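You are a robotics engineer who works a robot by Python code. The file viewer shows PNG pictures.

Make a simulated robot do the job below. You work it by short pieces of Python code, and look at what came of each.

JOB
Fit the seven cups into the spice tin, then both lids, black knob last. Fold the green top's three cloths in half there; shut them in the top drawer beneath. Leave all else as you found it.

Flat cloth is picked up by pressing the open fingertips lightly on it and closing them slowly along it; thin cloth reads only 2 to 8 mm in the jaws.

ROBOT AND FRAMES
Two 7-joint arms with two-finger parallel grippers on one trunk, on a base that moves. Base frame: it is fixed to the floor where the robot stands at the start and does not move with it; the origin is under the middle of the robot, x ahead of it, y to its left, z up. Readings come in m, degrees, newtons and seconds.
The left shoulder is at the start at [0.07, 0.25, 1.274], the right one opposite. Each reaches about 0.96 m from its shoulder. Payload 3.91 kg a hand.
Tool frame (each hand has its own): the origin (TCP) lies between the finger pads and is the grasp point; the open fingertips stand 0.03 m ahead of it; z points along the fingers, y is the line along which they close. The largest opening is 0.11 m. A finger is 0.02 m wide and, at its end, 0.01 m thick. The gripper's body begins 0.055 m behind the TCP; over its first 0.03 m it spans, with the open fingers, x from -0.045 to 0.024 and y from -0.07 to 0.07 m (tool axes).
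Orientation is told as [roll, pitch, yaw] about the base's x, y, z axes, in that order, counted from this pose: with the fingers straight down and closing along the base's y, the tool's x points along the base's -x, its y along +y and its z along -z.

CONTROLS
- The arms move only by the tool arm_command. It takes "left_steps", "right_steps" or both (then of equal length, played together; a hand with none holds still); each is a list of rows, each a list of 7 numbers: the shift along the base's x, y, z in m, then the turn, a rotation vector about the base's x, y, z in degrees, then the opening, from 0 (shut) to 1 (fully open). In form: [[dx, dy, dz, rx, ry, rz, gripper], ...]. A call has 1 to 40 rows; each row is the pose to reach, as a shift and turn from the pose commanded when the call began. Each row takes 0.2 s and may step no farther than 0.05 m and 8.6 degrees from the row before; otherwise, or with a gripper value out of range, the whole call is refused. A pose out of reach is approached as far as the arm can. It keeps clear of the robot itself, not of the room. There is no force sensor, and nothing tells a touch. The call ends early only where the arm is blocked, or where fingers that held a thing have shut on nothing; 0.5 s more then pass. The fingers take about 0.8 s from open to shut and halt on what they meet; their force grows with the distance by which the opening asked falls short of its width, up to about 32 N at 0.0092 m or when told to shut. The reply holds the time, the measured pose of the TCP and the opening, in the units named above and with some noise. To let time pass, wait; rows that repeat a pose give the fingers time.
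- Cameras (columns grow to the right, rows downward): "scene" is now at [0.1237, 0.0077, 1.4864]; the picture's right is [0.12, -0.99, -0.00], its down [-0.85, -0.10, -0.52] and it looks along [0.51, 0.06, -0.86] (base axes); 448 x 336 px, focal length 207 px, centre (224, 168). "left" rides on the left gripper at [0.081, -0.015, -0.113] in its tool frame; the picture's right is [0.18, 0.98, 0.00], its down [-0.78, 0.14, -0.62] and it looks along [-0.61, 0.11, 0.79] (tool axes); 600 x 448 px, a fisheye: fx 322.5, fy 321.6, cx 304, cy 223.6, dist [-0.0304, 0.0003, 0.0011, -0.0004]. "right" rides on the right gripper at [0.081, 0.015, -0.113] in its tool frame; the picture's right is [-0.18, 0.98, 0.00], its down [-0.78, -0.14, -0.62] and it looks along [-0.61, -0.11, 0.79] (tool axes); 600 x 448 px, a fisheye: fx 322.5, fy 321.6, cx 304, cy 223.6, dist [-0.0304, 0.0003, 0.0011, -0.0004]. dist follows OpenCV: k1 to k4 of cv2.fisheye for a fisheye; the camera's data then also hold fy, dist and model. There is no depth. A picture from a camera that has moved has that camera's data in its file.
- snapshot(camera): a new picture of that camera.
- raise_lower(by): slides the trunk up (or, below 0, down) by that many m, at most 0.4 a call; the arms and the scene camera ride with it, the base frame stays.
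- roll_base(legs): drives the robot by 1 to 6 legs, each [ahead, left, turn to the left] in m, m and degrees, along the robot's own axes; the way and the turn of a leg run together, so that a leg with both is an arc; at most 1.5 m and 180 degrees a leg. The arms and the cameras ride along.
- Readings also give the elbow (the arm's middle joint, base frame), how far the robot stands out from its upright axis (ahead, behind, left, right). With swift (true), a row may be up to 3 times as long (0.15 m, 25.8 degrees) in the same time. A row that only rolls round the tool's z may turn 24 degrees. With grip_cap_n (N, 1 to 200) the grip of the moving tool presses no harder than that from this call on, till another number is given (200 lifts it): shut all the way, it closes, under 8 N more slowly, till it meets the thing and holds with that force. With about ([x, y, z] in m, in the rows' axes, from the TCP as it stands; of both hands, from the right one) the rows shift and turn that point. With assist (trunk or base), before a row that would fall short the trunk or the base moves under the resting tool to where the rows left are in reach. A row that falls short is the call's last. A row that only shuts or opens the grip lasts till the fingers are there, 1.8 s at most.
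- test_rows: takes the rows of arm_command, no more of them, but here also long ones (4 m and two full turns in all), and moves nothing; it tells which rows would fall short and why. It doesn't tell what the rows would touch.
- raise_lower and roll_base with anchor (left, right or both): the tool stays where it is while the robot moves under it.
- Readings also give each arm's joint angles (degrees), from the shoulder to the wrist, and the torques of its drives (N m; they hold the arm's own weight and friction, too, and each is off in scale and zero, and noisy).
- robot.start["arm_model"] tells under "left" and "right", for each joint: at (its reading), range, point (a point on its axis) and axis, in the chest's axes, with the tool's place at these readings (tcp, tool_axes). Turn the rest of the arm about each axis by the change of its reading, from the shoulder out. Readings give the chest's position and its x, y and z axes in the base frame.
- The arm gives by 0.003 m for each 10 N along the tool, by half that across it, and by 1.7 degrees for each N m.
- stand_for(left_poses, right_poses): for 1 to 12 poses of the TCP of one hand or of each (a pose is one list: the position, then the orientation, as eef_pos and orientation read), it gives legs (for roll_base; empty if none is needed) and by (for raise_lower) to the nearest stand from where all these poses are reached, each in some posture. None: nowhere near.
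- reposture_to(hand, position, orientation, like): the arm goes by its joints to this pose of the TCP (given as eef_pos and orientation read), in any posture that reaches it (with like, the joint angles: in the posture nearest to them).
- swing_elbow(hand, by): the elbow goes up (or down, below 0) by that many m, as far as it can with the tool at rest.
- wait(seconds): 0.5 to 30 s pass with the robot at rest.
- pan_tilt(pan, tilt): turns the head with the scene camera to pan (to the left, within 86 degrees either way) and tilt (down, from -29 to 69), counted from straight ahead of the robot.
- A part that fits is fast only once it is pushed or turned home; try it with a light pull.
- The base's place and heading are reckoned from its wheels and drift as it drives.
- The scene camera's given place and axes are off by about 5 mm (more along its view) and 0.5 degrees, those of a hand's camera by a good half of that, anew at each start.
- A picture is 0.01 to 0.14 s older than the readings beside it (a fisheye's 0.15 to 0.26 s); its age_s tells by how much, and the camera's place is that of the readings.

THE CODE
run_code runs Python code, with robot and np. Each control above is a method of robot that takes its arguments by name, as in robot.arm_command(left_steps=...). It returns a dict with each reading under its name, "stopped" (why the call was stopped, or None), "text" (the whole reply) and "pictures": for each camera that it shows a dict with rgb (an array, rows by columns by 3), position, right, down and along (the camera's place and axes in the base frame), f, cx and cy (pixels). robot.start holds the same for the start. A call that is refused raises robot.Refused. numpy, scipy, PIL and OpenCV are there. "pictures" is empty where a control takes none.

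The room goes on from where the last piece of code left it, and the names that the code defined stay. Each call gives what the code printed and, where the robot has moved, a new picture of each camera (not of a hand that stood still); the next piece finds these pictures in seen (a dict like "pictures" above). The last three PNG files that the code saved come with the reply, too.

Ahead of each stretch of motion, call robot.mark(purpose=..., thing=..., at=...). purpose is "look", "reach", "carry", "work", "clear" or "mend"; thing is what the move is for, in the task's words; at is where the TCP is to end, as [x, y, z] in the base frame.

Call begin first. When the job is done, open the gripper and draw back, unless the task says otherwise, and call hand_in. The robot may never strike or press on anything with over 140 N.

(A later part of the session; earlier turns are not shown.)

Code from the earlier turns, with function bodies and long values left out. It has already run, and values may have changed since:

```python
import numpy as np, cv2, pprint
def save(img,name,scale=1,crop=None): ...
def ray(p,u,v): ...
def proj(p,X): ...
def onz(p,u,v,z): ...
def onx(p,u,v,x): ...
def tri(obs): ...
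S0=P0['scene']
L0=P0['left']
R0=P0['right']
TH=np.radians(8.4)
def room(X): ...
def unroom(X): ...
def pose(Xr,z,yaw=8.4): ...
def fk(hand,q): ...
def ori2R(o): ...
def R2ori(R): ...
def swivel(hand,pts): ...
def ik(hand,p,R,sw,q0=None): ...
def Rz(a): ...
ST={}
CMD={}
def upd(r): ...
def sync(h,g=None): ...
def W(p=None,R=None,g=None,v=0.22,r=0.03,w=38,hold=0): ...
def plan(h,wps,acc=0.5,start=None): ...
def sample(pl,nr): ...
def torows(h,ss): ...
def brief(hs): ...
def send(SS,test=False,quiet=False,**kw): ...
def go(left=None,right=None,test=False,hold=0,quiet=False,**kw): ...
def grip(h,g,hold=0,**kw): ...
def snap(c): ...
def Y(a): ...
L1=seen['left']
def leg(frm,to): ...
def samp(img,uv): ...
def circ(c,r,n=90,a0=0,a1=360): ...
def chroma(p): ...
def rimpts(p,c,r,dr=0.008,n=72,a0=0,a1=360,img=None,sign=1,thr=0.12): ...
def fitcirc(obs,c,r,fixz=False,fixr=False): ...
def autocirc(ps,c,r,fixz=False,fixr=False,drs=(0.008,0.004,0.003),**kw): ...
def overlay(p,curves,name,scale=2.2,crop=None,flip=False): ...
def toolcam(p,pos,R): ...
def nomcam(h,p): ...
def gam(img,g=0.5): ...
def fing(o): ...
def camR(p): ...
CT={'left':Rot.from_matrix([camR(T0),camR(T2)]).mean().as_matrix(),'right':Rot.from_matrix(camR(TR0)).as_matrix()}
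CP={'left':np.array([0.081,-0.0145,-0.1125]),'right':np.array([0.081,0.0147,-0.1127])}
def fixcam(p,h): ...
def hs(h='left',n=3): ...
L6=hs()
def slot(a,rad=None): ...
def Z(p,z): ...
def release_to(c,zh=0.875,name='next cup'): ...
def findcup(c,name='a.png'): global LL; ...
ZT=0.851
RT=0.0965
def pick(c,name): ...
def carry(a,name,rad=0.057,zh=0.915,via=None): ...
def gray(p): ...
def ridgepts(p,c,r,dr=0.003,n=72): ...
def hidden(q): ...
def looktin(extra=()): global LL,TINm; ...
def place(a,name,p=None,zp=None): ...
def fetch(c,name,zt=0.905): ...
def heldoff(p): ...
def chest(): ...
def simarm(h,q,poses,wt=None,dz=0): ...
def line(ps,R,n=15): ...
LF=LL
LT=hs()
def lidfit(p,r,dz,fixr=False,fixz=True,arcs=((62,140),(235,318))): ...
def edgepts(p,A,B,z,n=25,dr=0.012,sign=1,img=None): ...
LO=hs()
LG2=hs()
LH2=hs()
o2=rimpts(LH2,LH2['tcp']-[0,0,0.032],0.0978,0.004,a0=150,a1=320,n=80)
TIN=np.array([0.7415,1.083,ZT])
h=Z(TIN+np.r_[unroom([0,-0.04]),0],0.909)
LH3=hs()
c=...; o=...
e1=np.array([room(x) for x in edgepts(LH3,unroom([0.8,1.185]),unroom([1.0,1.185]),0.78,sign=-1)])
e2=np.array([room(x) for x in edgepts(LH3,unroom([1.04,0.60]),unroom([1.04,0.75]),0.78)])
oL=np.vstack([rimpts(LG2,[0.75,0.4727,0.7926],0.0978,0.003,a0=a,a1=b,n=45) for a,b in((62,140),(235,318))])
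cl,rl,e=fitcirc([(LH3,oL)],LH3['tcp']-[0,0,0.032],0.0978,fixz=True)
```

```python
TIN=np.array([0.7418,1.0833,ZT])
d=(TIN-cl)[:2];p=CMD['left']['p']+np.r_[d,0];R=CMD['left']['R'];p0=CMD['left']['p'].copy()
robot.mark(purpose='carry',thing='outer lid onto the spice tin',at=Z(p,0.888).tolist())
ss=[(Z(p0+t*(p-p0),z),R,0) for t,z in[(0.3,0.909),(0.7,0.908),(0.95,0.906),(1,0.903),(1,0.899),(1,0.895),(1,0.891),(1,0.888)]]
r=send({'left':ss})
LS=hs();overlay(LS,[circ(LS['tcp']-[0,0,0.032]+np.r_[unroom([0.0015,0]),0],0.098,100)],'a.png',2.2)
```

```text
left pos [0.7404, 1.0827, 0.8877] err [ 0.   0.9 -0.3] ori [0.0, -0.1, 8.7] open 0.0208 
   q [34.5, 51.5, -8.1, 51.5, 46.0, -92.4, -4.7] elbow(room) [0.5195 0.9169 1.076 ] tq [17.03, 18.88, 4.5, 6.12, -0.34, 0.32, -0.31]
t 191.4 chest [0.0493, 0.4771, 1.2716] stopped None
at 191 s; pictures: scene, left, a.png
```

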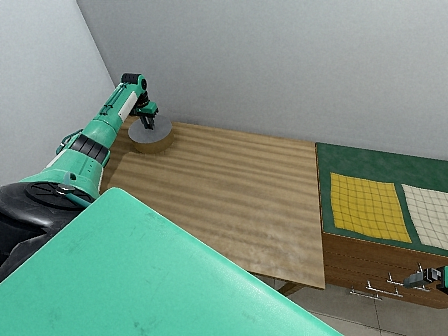

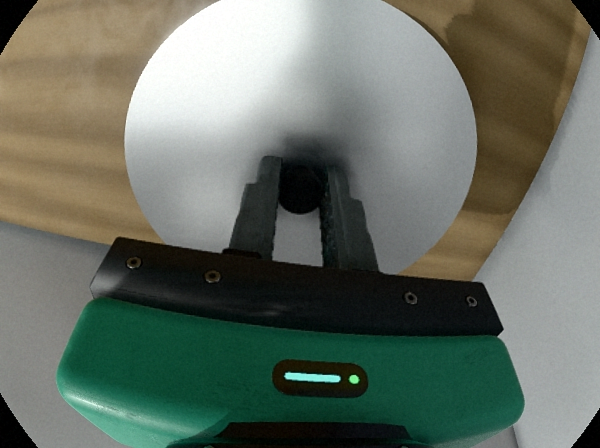

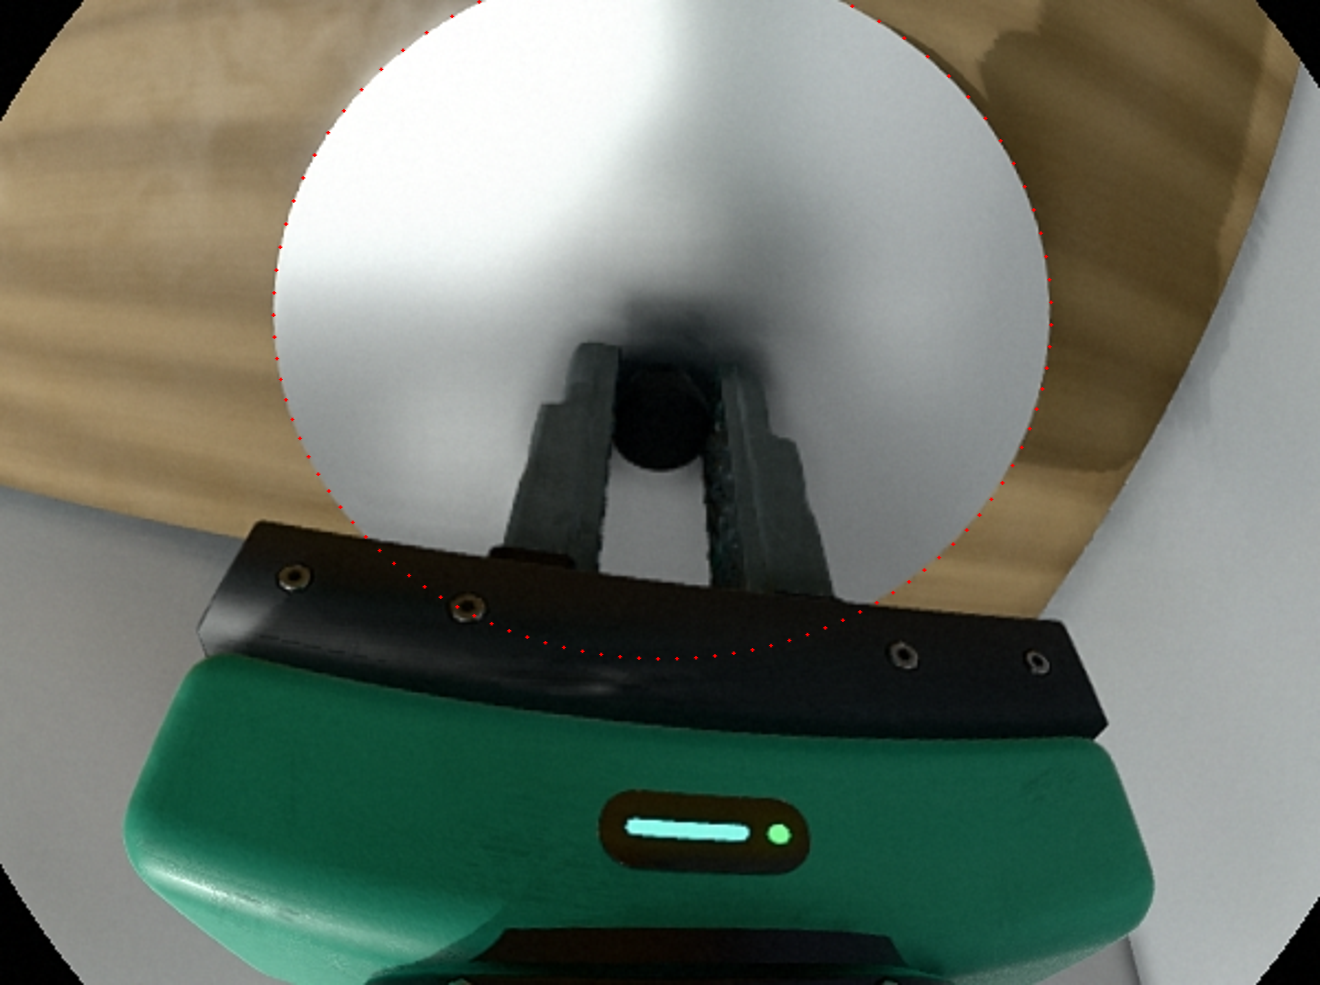

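```python
p=CMD['left']['p'].copy();R=CMD['left']['R']
robot.mark(purpose='work',thing='press the outer lid home',at=Z(p,0.884).tolist())
for zs in([0.885,0.882],[0.879,0.876],[0.873,0.871]):
    r=send({'left':[(Z(p,z),R,0) for z in zs]})
    if r['stopped']: break
LS2=hs();print(lidfit(LS2,0.098,0.032,fixr=True,fixz=False),LS2['tcp'])
save(LS2['rgb'],'a.png',2)
Sx=snap('scene');save(Sx['rgb'],'b.png',10,(110,95,190,165))
```

```text
left pos [0.7404, 1.0827, 0.8876] err [0.  0.9 5.6] ori [0.0, -0.2, 8.7] open 0.0208 
   q [34.8, 51.3, -8.2, 51.0, 45.9, -92.2, -5.0] elbow(room) [0.5204 0.916  1.0761] tq [12.64, 15.84, 2.62, 3.79, -0.3, 0.56, -0.23]
t 191.9 chest [0.0483, 0.4762, 1.2718] stopped None
left pos [0.7402, 1.0825, 0.8868] err [-0.2  0.7 10.8] ori [0.2, -0.5, 8.7] open 0.0208 
   q [34.9, 51.2, -8.3, 50.6, 45.7, -91.7, -5.1] elbow(room) [0.5212 0.9147 1.076 ] tq [7.93, 12.06, 1.16, 2.31, 0.1, 0.45, -0.24]
t 192.8 chest [0.0469, 0.4752, 1.2718] stopped None
left pos [0.7402, 1.0825, 0.8865] err [-0.2  0.7 15.5] ori [0.1, -0.8, 8.7] open 0.0208 
   q [34.8, 51.1, -8.2, 50.4, 45.7, -91.4, -5.2] elbow(room) [0.5212 0.9147 1.076 ] tq [5.49, 9.03, -0.66, -0.38, 0.0, 0.3, -0.32]
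t 193.4 chest [0.0461, 0.4747, 1.2722] stopped None
(array([0.7421, 1.0825, 0.8554]), 0.098, np.float64(0.2396935448385782)) [0.7402 1.0825 0.8865]
at 193 s; pictures: scene, a.png, b.png
```

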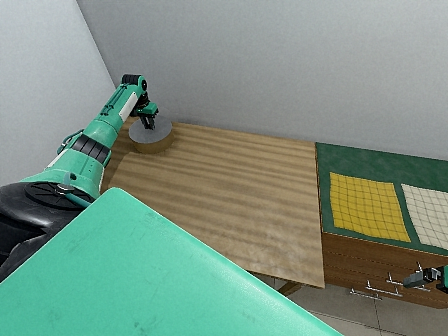

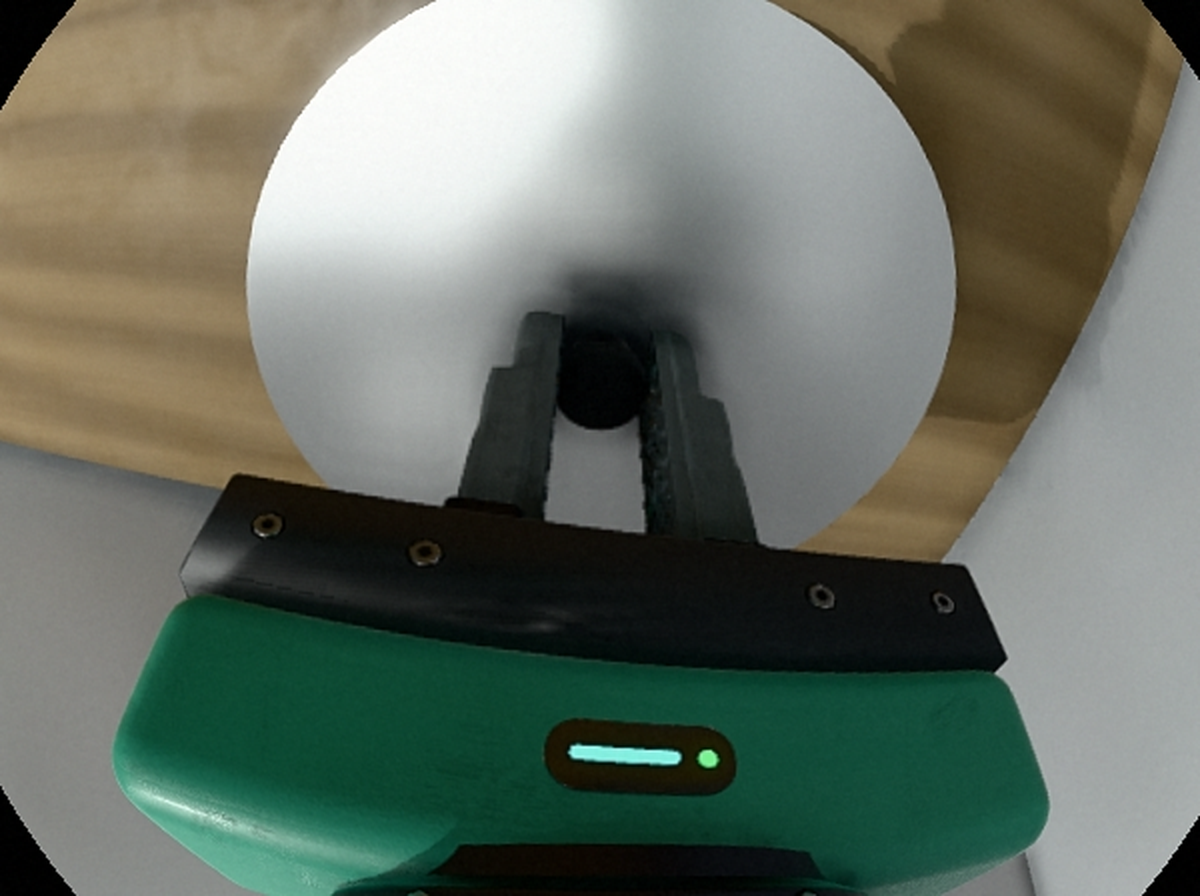

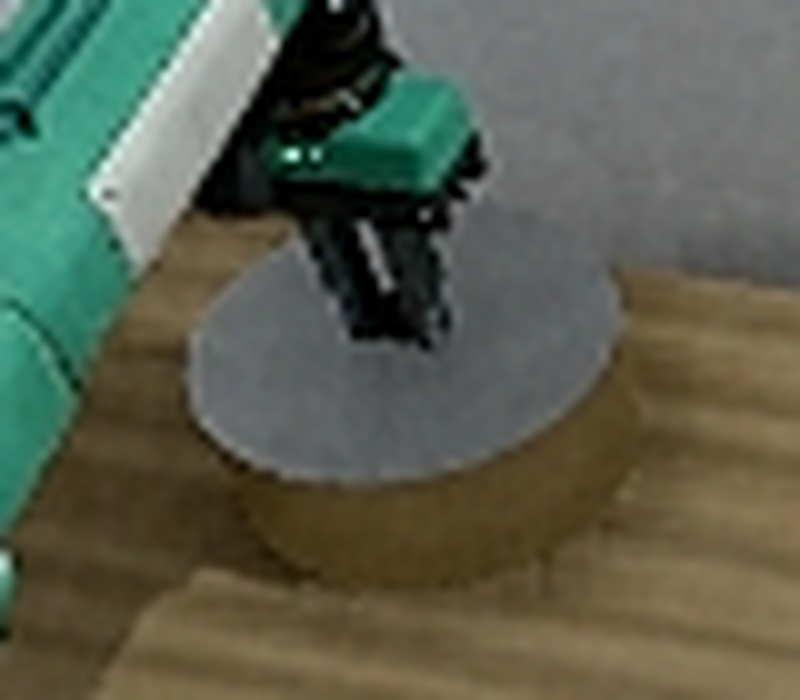

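```python
def force(h,q,dtau):
    t,Rq,pts,ax=fk(h,q);Jv=np.cross(ax,t-pts)
    sg=np.sign(Jv[:,2]);print('dz/dq',Jv[:,2])
    return np.array(dtau)/np.where(abs(Jv[:,2])>0.1,Jv[:,2],np.nan)
free=np.array([17.3,19.6,5.0,6.2,-0.3,0.25,-0.25])
for tq in([12.64,15.84,2.62,3.79,-0.3,0.56,-0.23],[7.93,12.06,1.16,2.31,0.1,0.45,-0.24],[5.49,9.03,-0.66,-0.38,0.0,0.3,-0.32]):
    print(force('left',ST['left_joint angles'],np.array(tq)-free))
```

```text
dz/dq [ 0.4928  0.3942  0.2102  0.2618  0.0006  0.0026 -0.    ]
[ -9.4569  -9.5376 -11.3231  -9.2048      nan      nan      nan]
dz/dq [ 0.4928  0.3942  0.2102  0.2618  0.0006  0.0026 -0.    ]
[-19.0153 -19.1259 -18.2692 -14.8576      nan      nan      nan]
dz/dq [ 0.4928  0.3942  0.2102  0.2618  0.0006  0.0026 -0.    ]
[-23.967  -26.8118 -26.928  -25.1319      nan      nan      nan]
at 193 s; pictures: none, as the robot has not moved
```

```python
robot.mark(purpose='work',thing='press the outer lid home',at=Z(p,0.884).tolist())
for zs in([0.867,0.863],[0.859,0.856]):
    r=send({'left':[(Z(p,z),R,0) for z in zs]})
    print(force('left',ST['left_joint angles'],np.array(ST['left_joint torques'])-free))
    if r['stopped']: break
LS3=hs();print(lidfit(LS3,0.098,0.032,fixr=True,fixz=False),LS3['tcp'])
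```

```text
left pos [0.7401, 1.0825, 0.8864] err [-0.3  0.7 23.4] ori [0.1, -0.8, 8.7] open 0.0208 
   q [35.3, 50.9, -8.4, 49.6, 45.5, -91.1, -5.7] elbow(room) [0.5228 0.9123 1.076 ] tq [-1.82, 3.15, -3.9, -4.26, -0.17, 0.77, -0.23]
t 193.9 chest [0.0441, 0.4731, 1.2721] stopped None
dz/dq [ 0.4942  0.3926  0.2069  0.2629  0.0008  0.0027 -0.    ]
[-38.6919 -41.9019 -43.0091 -39.7796      nan      nan      nan]
left pos [0.7401, 1.0825, 0.8863] err [-0.3  0.7 30.3] ori [0.1, -0.9, 8.7] open 0.0208 
   q [35.8, 50.7, -8.5, 48.6, 45.3, -90.7, -6.2] elbow(room) [0.5245 0.9111 1.0769] tq [-8.15, -1.75, -6.49, -6.98, -0.27, 1.07, -0.25]
t 194.5 chest [0.0424, 0.4713, 1.2722] stopped None
dz/dq [ 0.4951  0.3916  0.2029  0.2644  0.0012  0.0027 -0.    ]
[-51.4061 -54.5174 -56.6162 -49.8525      nan      nan      nan]
(array([0.7422, 1.0824, 0.8553]), 0.098, np.float64(0.29538770913960777)) [0.7401 1.0825 0.8863]
at 195 s; pictures: scene
```

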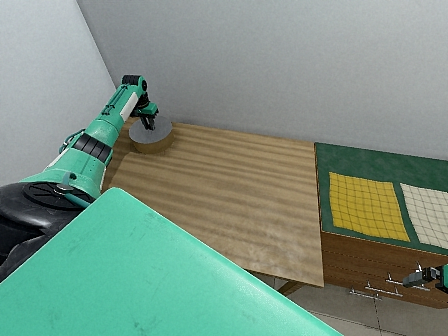

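```python
robot.mark(purpose='work',thing='light pull on the outer lid',at=Z(p,0.891).tolist())
r=send({'left':[(Z(p,z),R,0) for z in [0.866,0.877,0.885,0.889,0.892,0.892]]})
print(force('left',ST['left_joint angles'],np.array(ST['left_joint torques'])-free))
LS4=hs();print(lidfit(LS4,0.098,0.032,fixr=True,fixz=False),LS4['tcp'])
Sy=snap('scene')
save(np.hstack([Sx['rgb'][95:165,110:190],Sy['rgb'][95:165,110:190]]),'b.png',8)
```

```text
left pos [0.7409, 1.0823, 0.8913] err [ 0.5  0.5 -0.7] ori [0.1, -0.1, 8.7] open 0.0208 
   q [34.6, 51.6, -7.9, 51.9, 45.9, -93.0, -4.6] elbow(room) [0.5195 0.917  1.0769] tq [17.19, 21.43, 5.15, 6.81, -0.14, 0.35, -0.28]
t 195.8 chest [0.05, 0.4774, 1.2716] stopped None
dz/dq [ 0.491   0.3938  0.2148  0.2596  0.0003  0.0013 -0.    ]
[-0.2241  4.6467  0.6984  2.3496     nan     nan     nan]
(array([0.7423, 1.0823, 0.8604]), 0.098, np.float64(0.21357816598128815)) [0.7409 1.0823 0.8913]
at 196 s; pictures: scene, right, left, b.png
```

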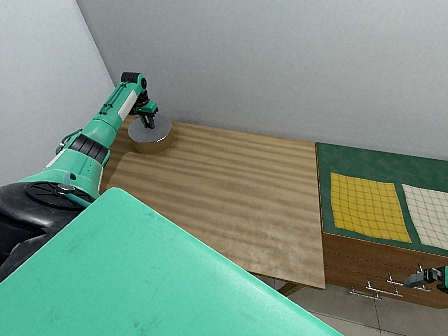

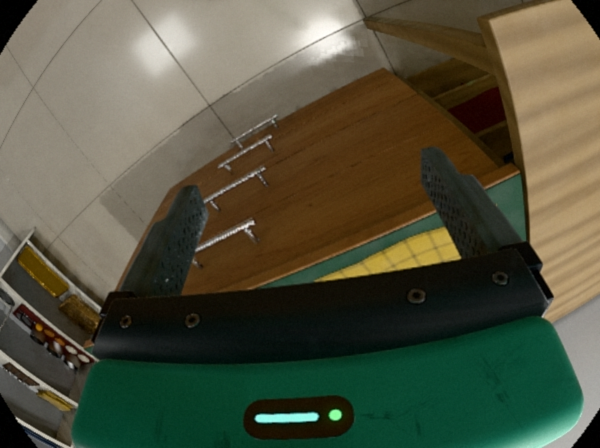

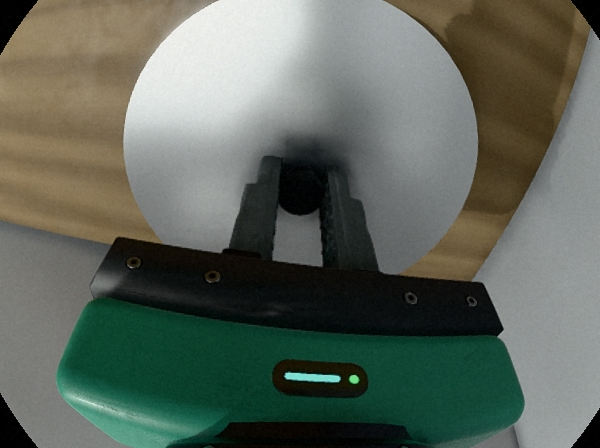

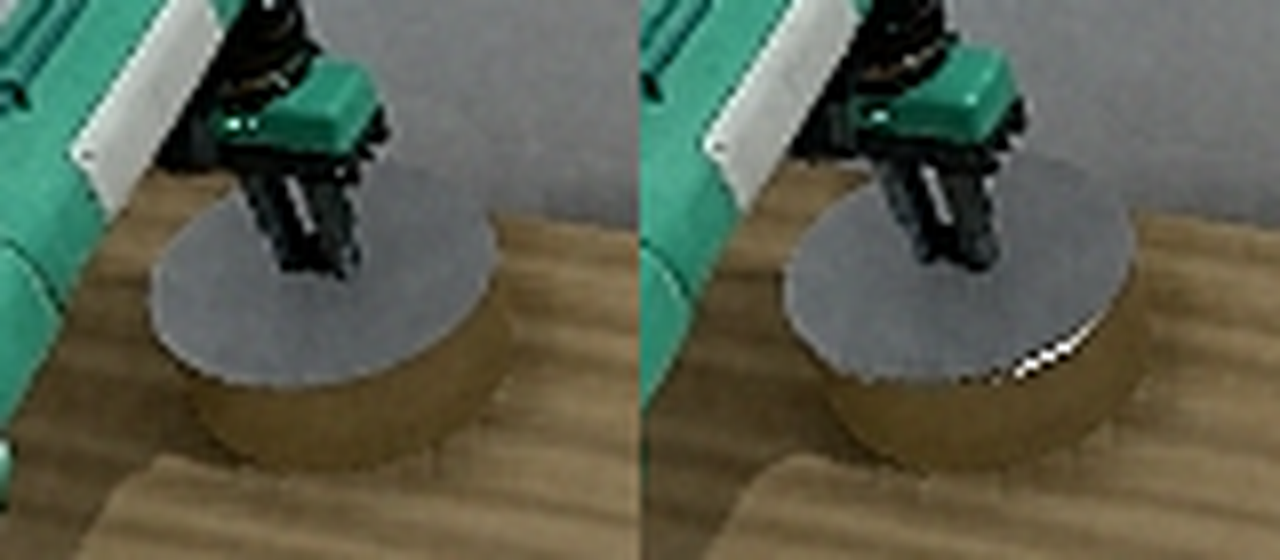

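```python
p=CMD['left']['p'].copy()+[-0.0003,0.0007,0]
robot.mark(purpose='work',thing='press the outer lid home again',at=Z(p,0.886).tolist())
r=send({'left':[(Z(p,z),R,0) for z in [0.887,0.879,0.869,0.860,0.860]]})
print(force('left',ST['left_joint angles'],np.array(ST['left_joint torques'])-free))
robot.mark(purpose='clear',thing='outer lid',at=Z(p,0.93).tolist())
r=send({'left':[(Z(p,z),R,0) for z in [0.872,0.882,0.887,0.8875]]})
grip('left',0.045,quiet=True)
h=np.r_[unroom([0.70,0.76]),0.90]
go(left=[W(Z(p,0.925),v=0.14,r=0.02,g=0.055),W(Z(p+0.6*(h-p),0.92),r=0.04,g=0.07),W(h,Y(25),g=0.08)],hold=1)
```

```text
left pos [0.7396, 1.0836, 0.8862] err [-0.5  1.1 26.2] ori [0.0, -0.8, 8.7] open 0.0208 
   q [35.5, 50.8, -8.2, 49.0, 45.3, -91.0, -6.1] elbow(room) [0.5239 0.9123 1.0768] tq [-4.15, 1.13, -5.22, -6.26, -0.43, 0.89, -0.3]
t 196.9 chest [0.0435, 0.4723, 1.2724] stopped None
dz/dq [ 0.4936  0.3931  0.2041  0.2642  0.0012  0.0024 -0.    ]
[-43.4524 -46.9837 -50.0836 -47.1687      nan      nan      nan]
left pos [0.74, 1.0836, 0.8864] err [-0.1  1.1 -1.1] ori [0.0, -0.1, 8.7] open 0.0208 
   q [34.3, 51.4, -7.7, 51.5, 45.7, -92.5, -4.9] elbow(room) [0.5192 0.9159 1.075 ] tq [17.21, 21.03, 5.36, 6.46, -0.31, 0.12, -0.35]
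t 198.0 chest [0.0496, 0.4774, 1.2715] stopped None
left pos [0.5816, 0.8546, 0.8997] err [ 0.1  0.5 -0.3] ori [-0.1, 0.2, 24.9] open 0.0788 
   q [1.3, 52.7, -2.3, 109.6, 54.4, -101.1, 53.4] elbow(room) [0.3966 0.9674 1.0309] tq [9.91, 18.14, 6.71, 4.94, -0.05, 0.15, -0.34]
t 201.3 chest [0.0486, 0.4768, 1.2726] stopped None
at 201 s; pictures: scene, left
```

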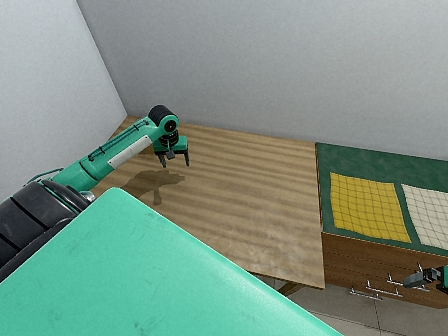

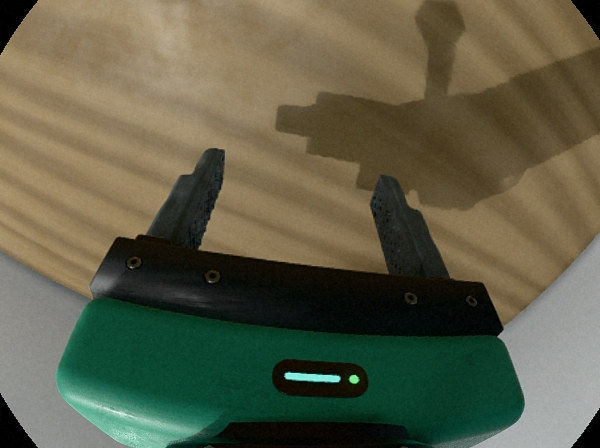

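```python
LV=hs()
uv=proj(LV,[[0.742,1.083,0.82]]);print(uv)
save(gam(LV['rgb'],0.7),'a.png',6,(380,130,600,330))
q=dict(LV);q['rgb']=gam(LV['rgb'],0.7)
overlay(q,[circ([0.742,1.083,0.8554],0.098,100),circ([0.742,1.083,0.851],0.096,100),circ([0.742,1.083,0.779],0.096,100)],'b.png',6,(380,130,600,330))
```

```text
[[380.3328 350.0653]]
at 201 s; pictures: a.png, b.png
```

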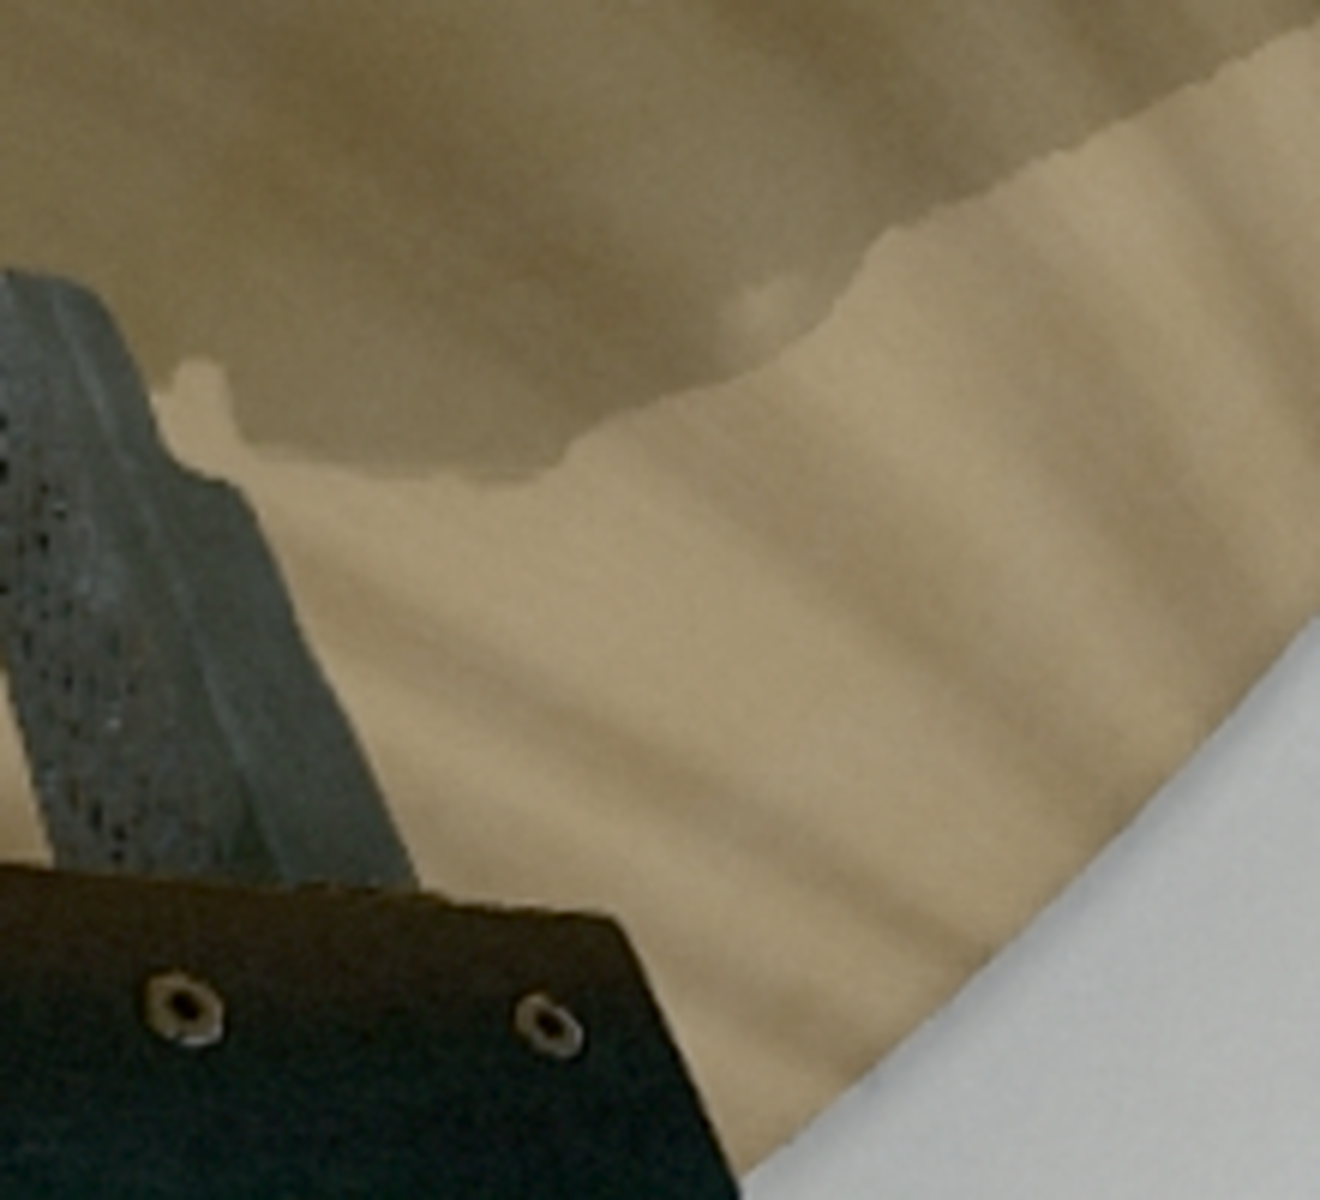

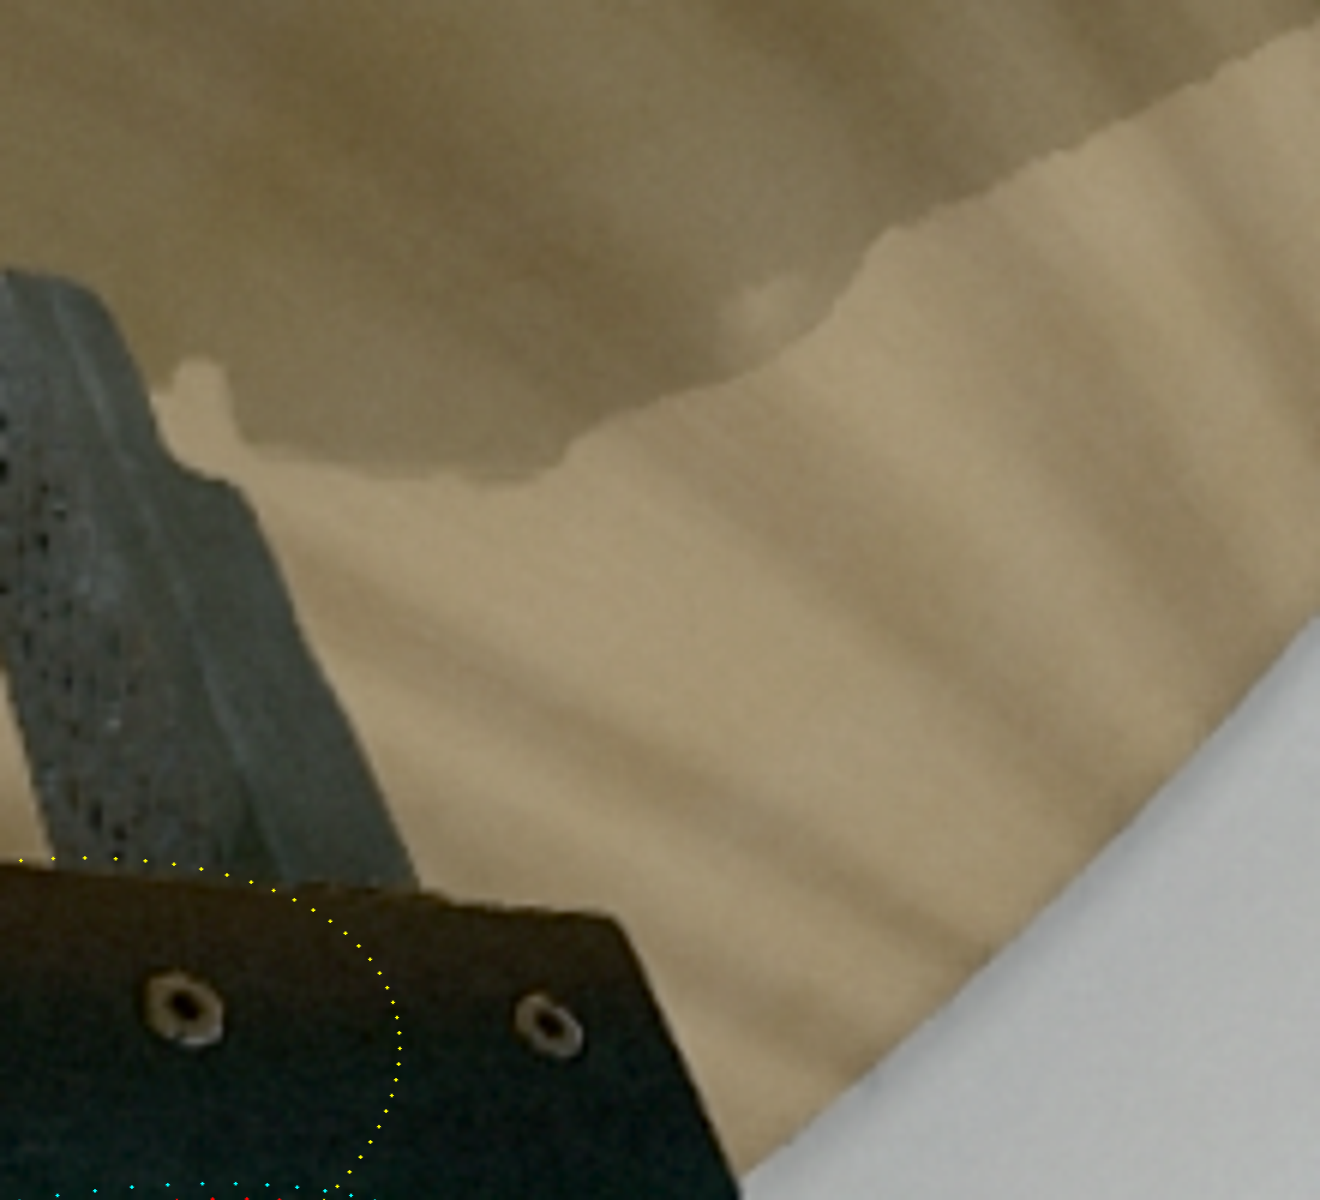

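```python
L1f=fixcam(L1,'left')
print('yellow near-left',tri([(L1f,297,210),(LF,94/2,461/2)]))
for z in(0.775,0.78):
    print(z,'L1 yellow NR',room(onz(L1f,101,147,z)),'NL',room(onz(L1f,297,210,z)),'LO FL',room(onz(LO,158/2.2,342/2.2,z)),'LF NL',room(onz(LF,94/2,461/2,z)))
for n,u,v in [('yFL',252,222),('yFR',514,220),('yNR',526,437),('cFL',546,215),('cFR',808,213),('cNL',560,432),('cNR',866,431),('oFL',838,211),('oFR',1102,210),('oNL',900,426),('oNR',1199,423),('topBL',220,101),('topBR',1073,87),('topFR',1267,443),('topF',700,460)]:
    print(n,room(onz(S0,140+u/5,70+v/5,0.78)+[0.008,0.004,0]))
print('leg',room(onz(L0,775/2.2,56/2.2,0)),room(onz(L0,775/2.2,78/2.2,0)),room(onz(R0,1110/2.2,42/2.2,0)))
print('shelf',room(onz(R0,30/2.2,370/2.2,0)),room(onz(R0,220/2.2,625/2.2,0)),room(onz(S0,1270/3,492/3,0)),room(onz(S0,1175/3,485/3,0)))
print('handle',room([0.5687,-0.0954,0.6736]),room([0.5938,-0.2604,0.67]),room([0.6054,-0.11,0.673]))
def fakecam(h,p,R):
    q=dict(L0 if h=='left' else R0);q['position']=np.array(p)+R@CP[h];M=R@CT[h];q['right'],q['down'],q['along']=M.T;return q
for pos,yw in[((0.72,0.72),-20),((0.72,0.70),-30),((0.74,0.72),-20),((0.70,0.68),-25)]:
    q=fakecam('left',np.r_[unroom(pos),0.90],Y(yw));uv=proj(q,circ([0.742,1.083,0.853],0.098,12));print(pos,yw,np.round(uv).tolist())
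```

```text
yellow near-left (array([0.5903, 0.2337, 0.7781]), [array([-0. ,  0.2]), array([-0. , -0.2])])
0.775 L1 yellow NR [ 0.6161 -0.1072  0.775 ] NL [0.6199 0.1457 0.775 ] LO FL [0.87   0.1348 0.775 ] LF NL [0.6218 0.1411 0.775 ]
0.78 L1 yellow NR [ 0.6128 -0.1043  0.78  ] NL [0.6165 0.1445 0.78  ] LO FL [0.8671 0.1392 0.78  ] LF NL [0.6165 0.1472 0.78  ]
yFL [0.8588 0.1334 0.78  ]
yFR [ 0.855  -0.1141  0.78  ]
yNR [ 0.6077 -0.1061  0.78  ]
cFL [ 0.8607 -0.1449  0.78  ]
cFR [ 0.8569 -0.3938  0.78  ]
cNL [ 0.612  -0.1345  0.78  ]
cNR [ 0.6065 -0.3867  0.78  ]
oFL [ 0.8588 -0.4228  0.78  ]
oFR [ 0.8535 -0.674   0.78  ]
oNL [ 0.6107 -0.4161  0.78  ]
oNR [ 0.6073 -0.6643  0.78  ]
topBL [1.0327 0.1765 0.78  ]
topBR [ 1.0314 -0.7092  0.78  ]
topFR [ 0.5862 -0.7116  0.78  ]
topF [ 0.5817 -0.2453  0.78  ]
leg [0.447  0.1947 0.    ] [0.4774 0.1968 0.    ] [0.4527 0.2039 0.    ]
shelf [ 0.2962 -1.743   0.    ] [ 1.0442 -1.7445  0.    ] [ 1.0183 -1.7203  0.    ] [ 1.0485 -1.4629  0.    ]
handle [ 0.5487 -0.1775  0.6736] [ 0.5494 -0.3444  0.67  ] [ 0.5828 -0.1973  0.673 ]
(0.72, 0.72) -20 [[552.0, 316.0], [582.0, 300.0], [610.0, 274.0], [631.0, 243.0], [641.0, 211.0], [637.0, 186.0], [616.0, 177.0], [580.0, 195.0], [540.0, 235.0], [513.0, 278.0], [510.0, 307.0], [526.0, 319.0]]
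(0.72, 0.7) -30 [[599.0, 276.0], [626.0, 255.0], [649.0, 225.0], [665.0, 190.0], [670.0, 155.0], [662.0, 129.0], [641.0, 122.0], [610.0, 145.0], [578.0, 192.0], [558.0, 240.0], [558.0, 272.0], [574.0, 282.0]]
(0.74, 0.72) -20 [[556.0, 306.0], [587.0, 290.0], [615.0, 264.0], [636.0, 231.0], [646.0, 196.0], [641.0, 168.0], [620.0, 157.0], [584.0, 174.0], [544.0, 216.0], [517.0, 263.0], [513.0, 296.0], [529.0, 310.0]]
(0.7, 0.68) -25 [[589.0, 297.0], [615.0, 280.0], [639.0, 253.0], [656.0, 222.0], [664.0, 192.0], [660.0, 168.0], [643.0, 162.0], [614.0, 181.0], [581.0, 221.0], [557.0, 263.0], [553.0, 291.0], [566.0, 302.0]]
at 201 s; pictures: none, as the robot has not moved
```

```python
def rob(p):
    a=ST['robot x, y, heading'];return Rz(a[2])@np.array(p,float)+[a[0],a[1],0]
hd=ST['robot x, y, heading'][2]
v=np.r_[unroom([0.72,0.745]),0.915]
robot.mark(purpose='clear',thing='spice tin (on the way to the cloths)',at=v.tolist())
go(left=[W(v,Y(-10),g=0.07)],hold=1)
LV=hs()
q=dict(LV);q['rgb']=gam(LV['rgb'],0.7)
save(q['rgb'],'a.png',8,(460,170,600,330))
overlay(q,[circ([0.742,1.083,0.8554],0.098,100),circ([0.742,1.083,0.851],0.096,100),circ([0.742,1.083,0.779],0.096,100)],'b.png',8,(460,170,600,330))
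```

```text
left pos [0.6037, 0.8432, 0.9145] err [ 0.3  1.  -0.5] ori [-0.2, 0.1, -9.9] open 0.0688 
   q [9.0, 57.0, -10.9, 107.6, 58.7, -99.0, 22.3] elbow(room) [0.4287 0.9729 1.057 ] tq [11.44, 17.47, 7.47, 4.6, -0.36, 0.08, -0.25]
t 203.1 chest [0.0488, 0.4768, 1.2726] stopped None
at 203 s; pictures: scene, left, a.png, b.png
```

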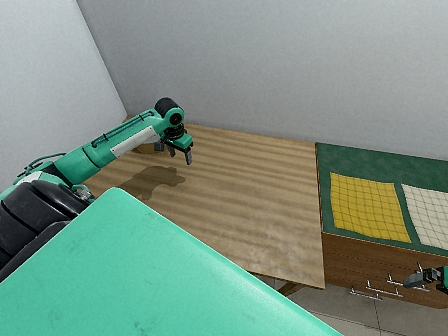

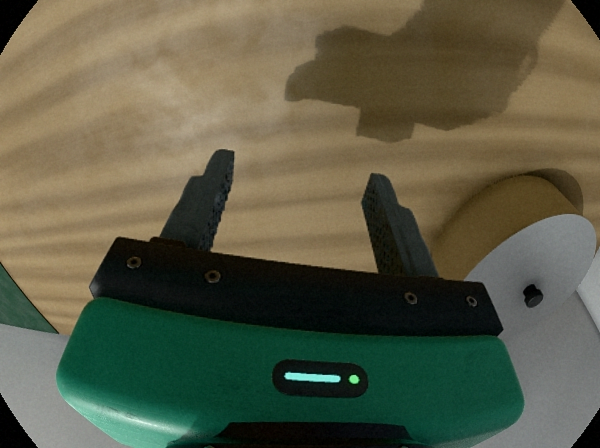

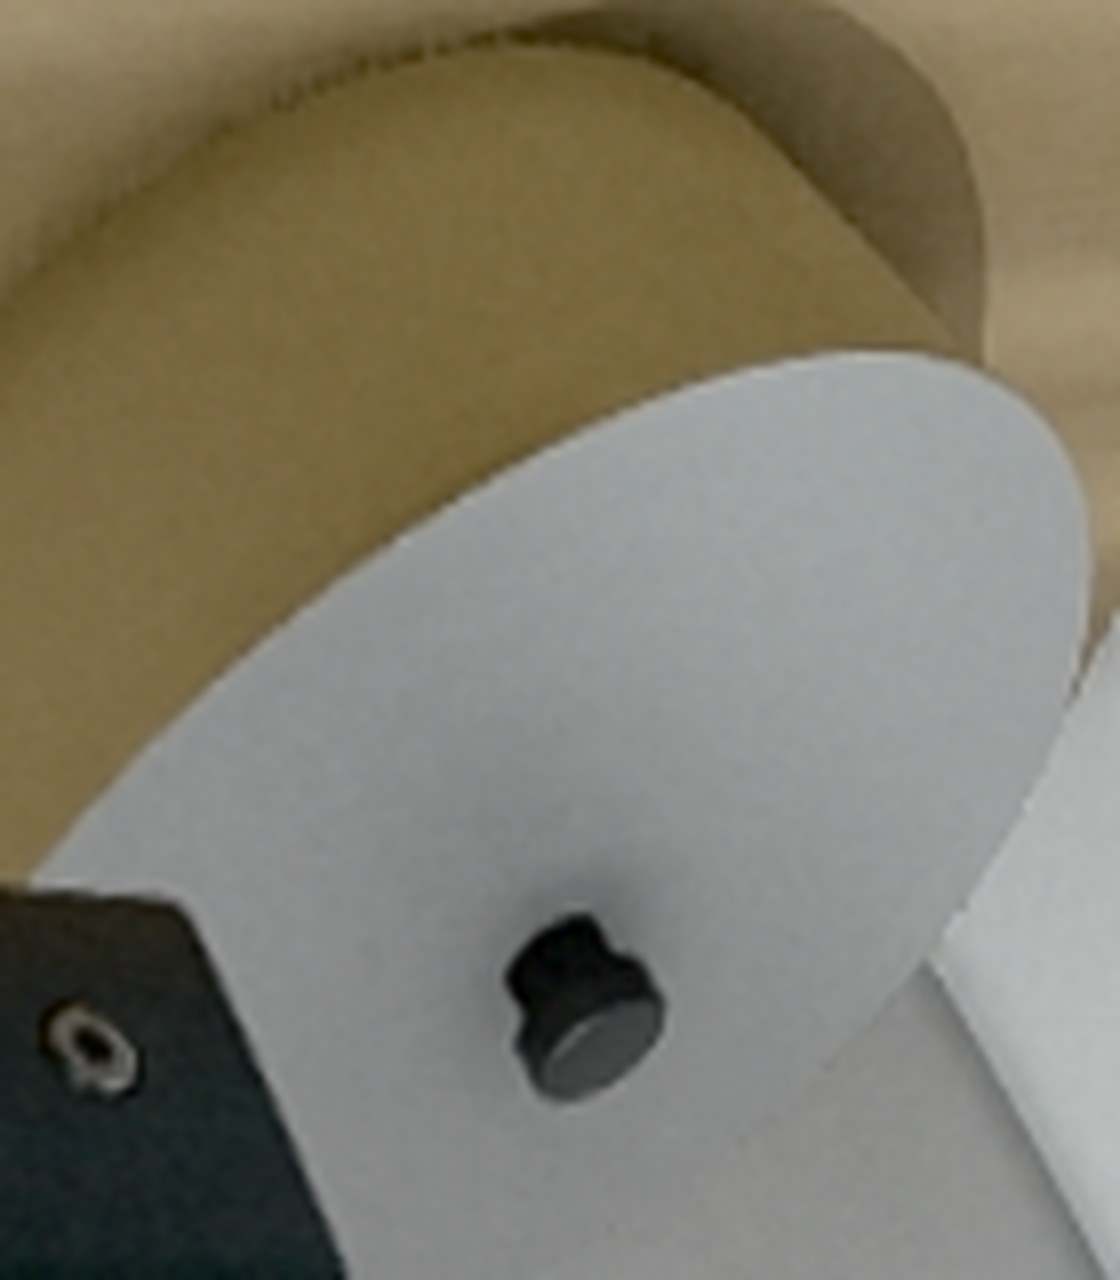

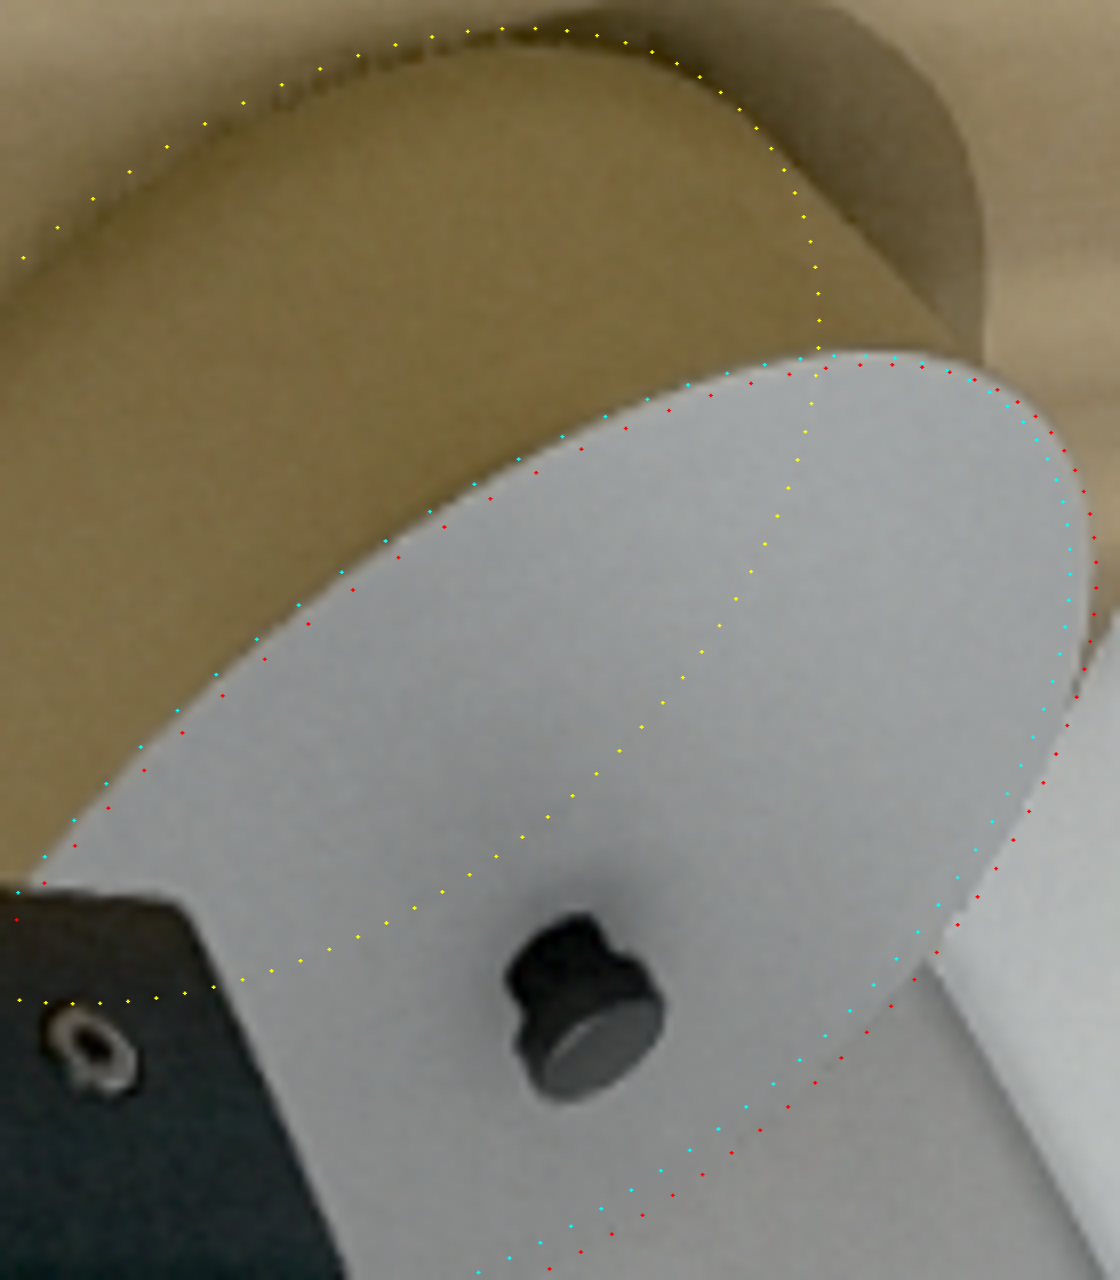

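```python
sync('right')
pl_=rob([0.52,0.19,0.94]);pr_=rob([0.52,-0.035,0.94])
wl=[W(pl_,Y(hd-90),g=0.05)];wr=[W(pr_,Y(hd+90),g=0.05)]
t=go(left=wl,right=wr,test=True)
for h,w in(('left',wl),('right',wr)):
    o=simarm(h,ST[h+'_joint angles'],[(a,b) for a,b,_ in sample(plan(h,w),25)]);print(h,o[-1])
assert 'every row' in t['text']
robot.mark(purpose='reach',thing='yellow cloth',at=np.r_[unroom([0.73,0.13]),0.94].tolist())
go(left=wl,right=wr)
a=ST['robot x, y, heading'];b=[*unroom([0.08,0.10]),2.0];c=[*unroom([0.21,-0.06]),8.4]
legs=[leg(a,b),leg(b,c)];print(legs)
r=upd(robot.roll_base(legs=legs));print(r['text'])
sync('left');sync('right')
r=upd(robot.pan_tilt(pan=0,tilt=55))
```

```text
test 13 rows: every row is in reach
left (array([  39.8449,   34.9256,  -47.4577,  109.6373,   54.2617, -108.4529,  -36.6389]), array([0.5495, 0.8083, 1.0239]), np.float64(53.804228953863785), np.float64(1.2412670766236366e-16))
right (array([  50.6081,   18.4846,  -63.1975,  101.077 ,   54.5939, -106.368 ,  -21.641 ]), array([0.3478, 0.0027, 1.0369]), np.float64(54.437618146938746), np.float64(2.2929868617541516e-16))
left pos [0.5945, 0.5685, 0.9392] err [ 0.8  1.3 -0.8] ori [-0.2, 0.0, -100.9] open 0.0498 
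   q [45.2, 39.3, -54.9, 110.7, 59.4, -103.5, -32.6] elbow(room) [0.5677 0.8249 1.0561] tq [17.86, 7.26, 7.48, 4.3, -0.26, 0.17, -0.29]
right pos [0.5504, 0.3454, 0.9394] err [-0.4 -0.9 -0.6] ori [0.1, 0.0, 79.1] open 0.049 
   q [57.5, 21.1, -71.8, 101.8, 61.1, -100.4, -17.3] elbow(room) [ 0.3586 -0.0217  1.0741] tq [20.62, -0.07, 8.2, 5.83, 0.07, 0.0, -0.18]
t 207.1 chest [0.0505, 0.4771, 1.2726] stopped None
[[0.046553082078008096, -0.36755999150987706, 13.0], [0.1388008887501195, -0.1525730339792833, 6.4]]
clock: 211.3
left_eef_pos: [0.6985, 0.2413, 0.9395]
left_orientation: [-0.2, 0.0, -81.4]
left_opening: 0.0498
left_joint angles: [45.2, 39.3, -54.9, 110.7, 59.4, -103.5, -32.6]
left_joint torques: [18.79, 6.58, 7.17, 4.35, -0.2, 0.17, -0.22]
left_elbow: [0.4442, 0.5009, 1.056]
right_eef_pos: [0.7319, 0.0163, 0.9396]
right_orientation: [0.1, 0.0, 98.7]
right_opening: 0.049
right_joint angles: [57.5, 21.0, -71.8, 101.8, 61.1, -100.4, -17.3]
right_joint torques: [20.79, 0.29, 7.78, 6.0, -0.02, -0.11, -0.18]
right_elbow: [0.656, -0.3438, 1.074]
trunk travel left (down, up): [-0.708, 0.232]
robot x, y, heading: [0.2117, -0.0315, 7.9]
stands out: [0.58, 0.29, 0.57, 0.45]
chest position: [0.2169, -0.0268, 1.2726]
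chest axes: [[0.9896, 0.1435, -0.0037], [-0.1435, 0.9897, -0.0007], [0.0036, 0.0012, 1.0]]
head pan, tilt: [32.0, 52.0]
at 213 s; pictures: scene, right, left
```

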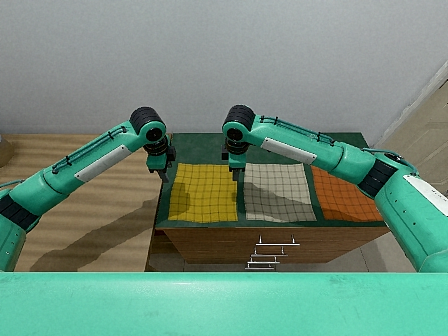

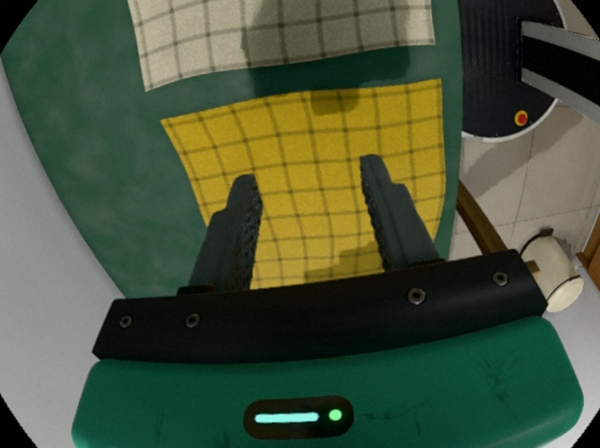

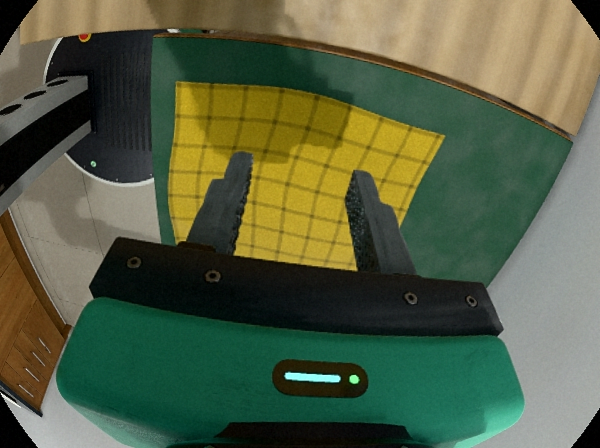

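```python
LY=hs('left');RY=hs('right');SY=snap('scene')
def topview(p,x0,x1,y0,y1,z,res=0.0005,grid=0.05):
    xs=np.arange(x1,x0,-res);ys=np.arange(y1,y0,-res);YY,XX=np.meshgrid(ys,xs)
    c,s_=np.cos(TH),np.sin(TH);P=np.stack([XX*c-YY*s_,XX*s_+YY*c,np.full_like(XX,z)],-1).reshape(-1,3)
    uv=(proj(p,P)-0.5).reshape(*XX.shape,2).astype(np.float32)
    im=cv2.remap(p['rgb'],uv[...,0],uv[...,1],cv2.INTER_CUBIC)
    if grid:
        for x in np.arange(np.ceil(x0/grid)*grid,x1,grid):
            r_=int((x1-x)/res);cv2.line(im,(0,r_),(12,r_),(255,0,0),1);cv2.putText(im,'%.2f'%x,(14,r_+4),0,0.4,(255,60,60),1)
            for y in np.arange(np.ceil(y0/grid)*grid,y1,grid): cv2.drawMarker(im,(int((y1-y)/res),r_),(255,0,0),0,7,1)
        for y in np.arange(np.ceil(y0/grid)*grid,y1,grid): cv2.putText(im,'%.2f'%y,(int((y1-y)/res)-15,14),0,0.4,(255,60,60),1)
    return im
ZM=0.779
save(np.hstack([topview(p,0.56,0.92,-0.15,0.19,ZM) for p in(LY,RY)]),'a.png')
save(LY['rgb'],'b.png',4,(150,60,470,280))
TR1=toolcam(RY,np.array(ST['right_eef_pos']),ori2R(ST['right_orientation']));q=dict(TR1);q['rgb']=gam(q['rgb'],0.7);overlay(q,fing(0.049),'c.png',5,(180,130,450,300))
for n,(p,u,v) in dict(NL=(LY,177,83),FL=(LY,445,136),NR=(RY,441,80),FR=(RY,161,120)).items(): print(n,room(onz(p,u,v,ZM)))
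```

```text
NL [0.611  0.1439 0.779 ]
FL [0.864  0.1389 0.779 ]
NR [ 0.6003 -0.1009  0.779 ]
FR [ 0.8602 -0.1079  0.779 ]
at 213 s; pictures: a.png, b.png, c.png
```

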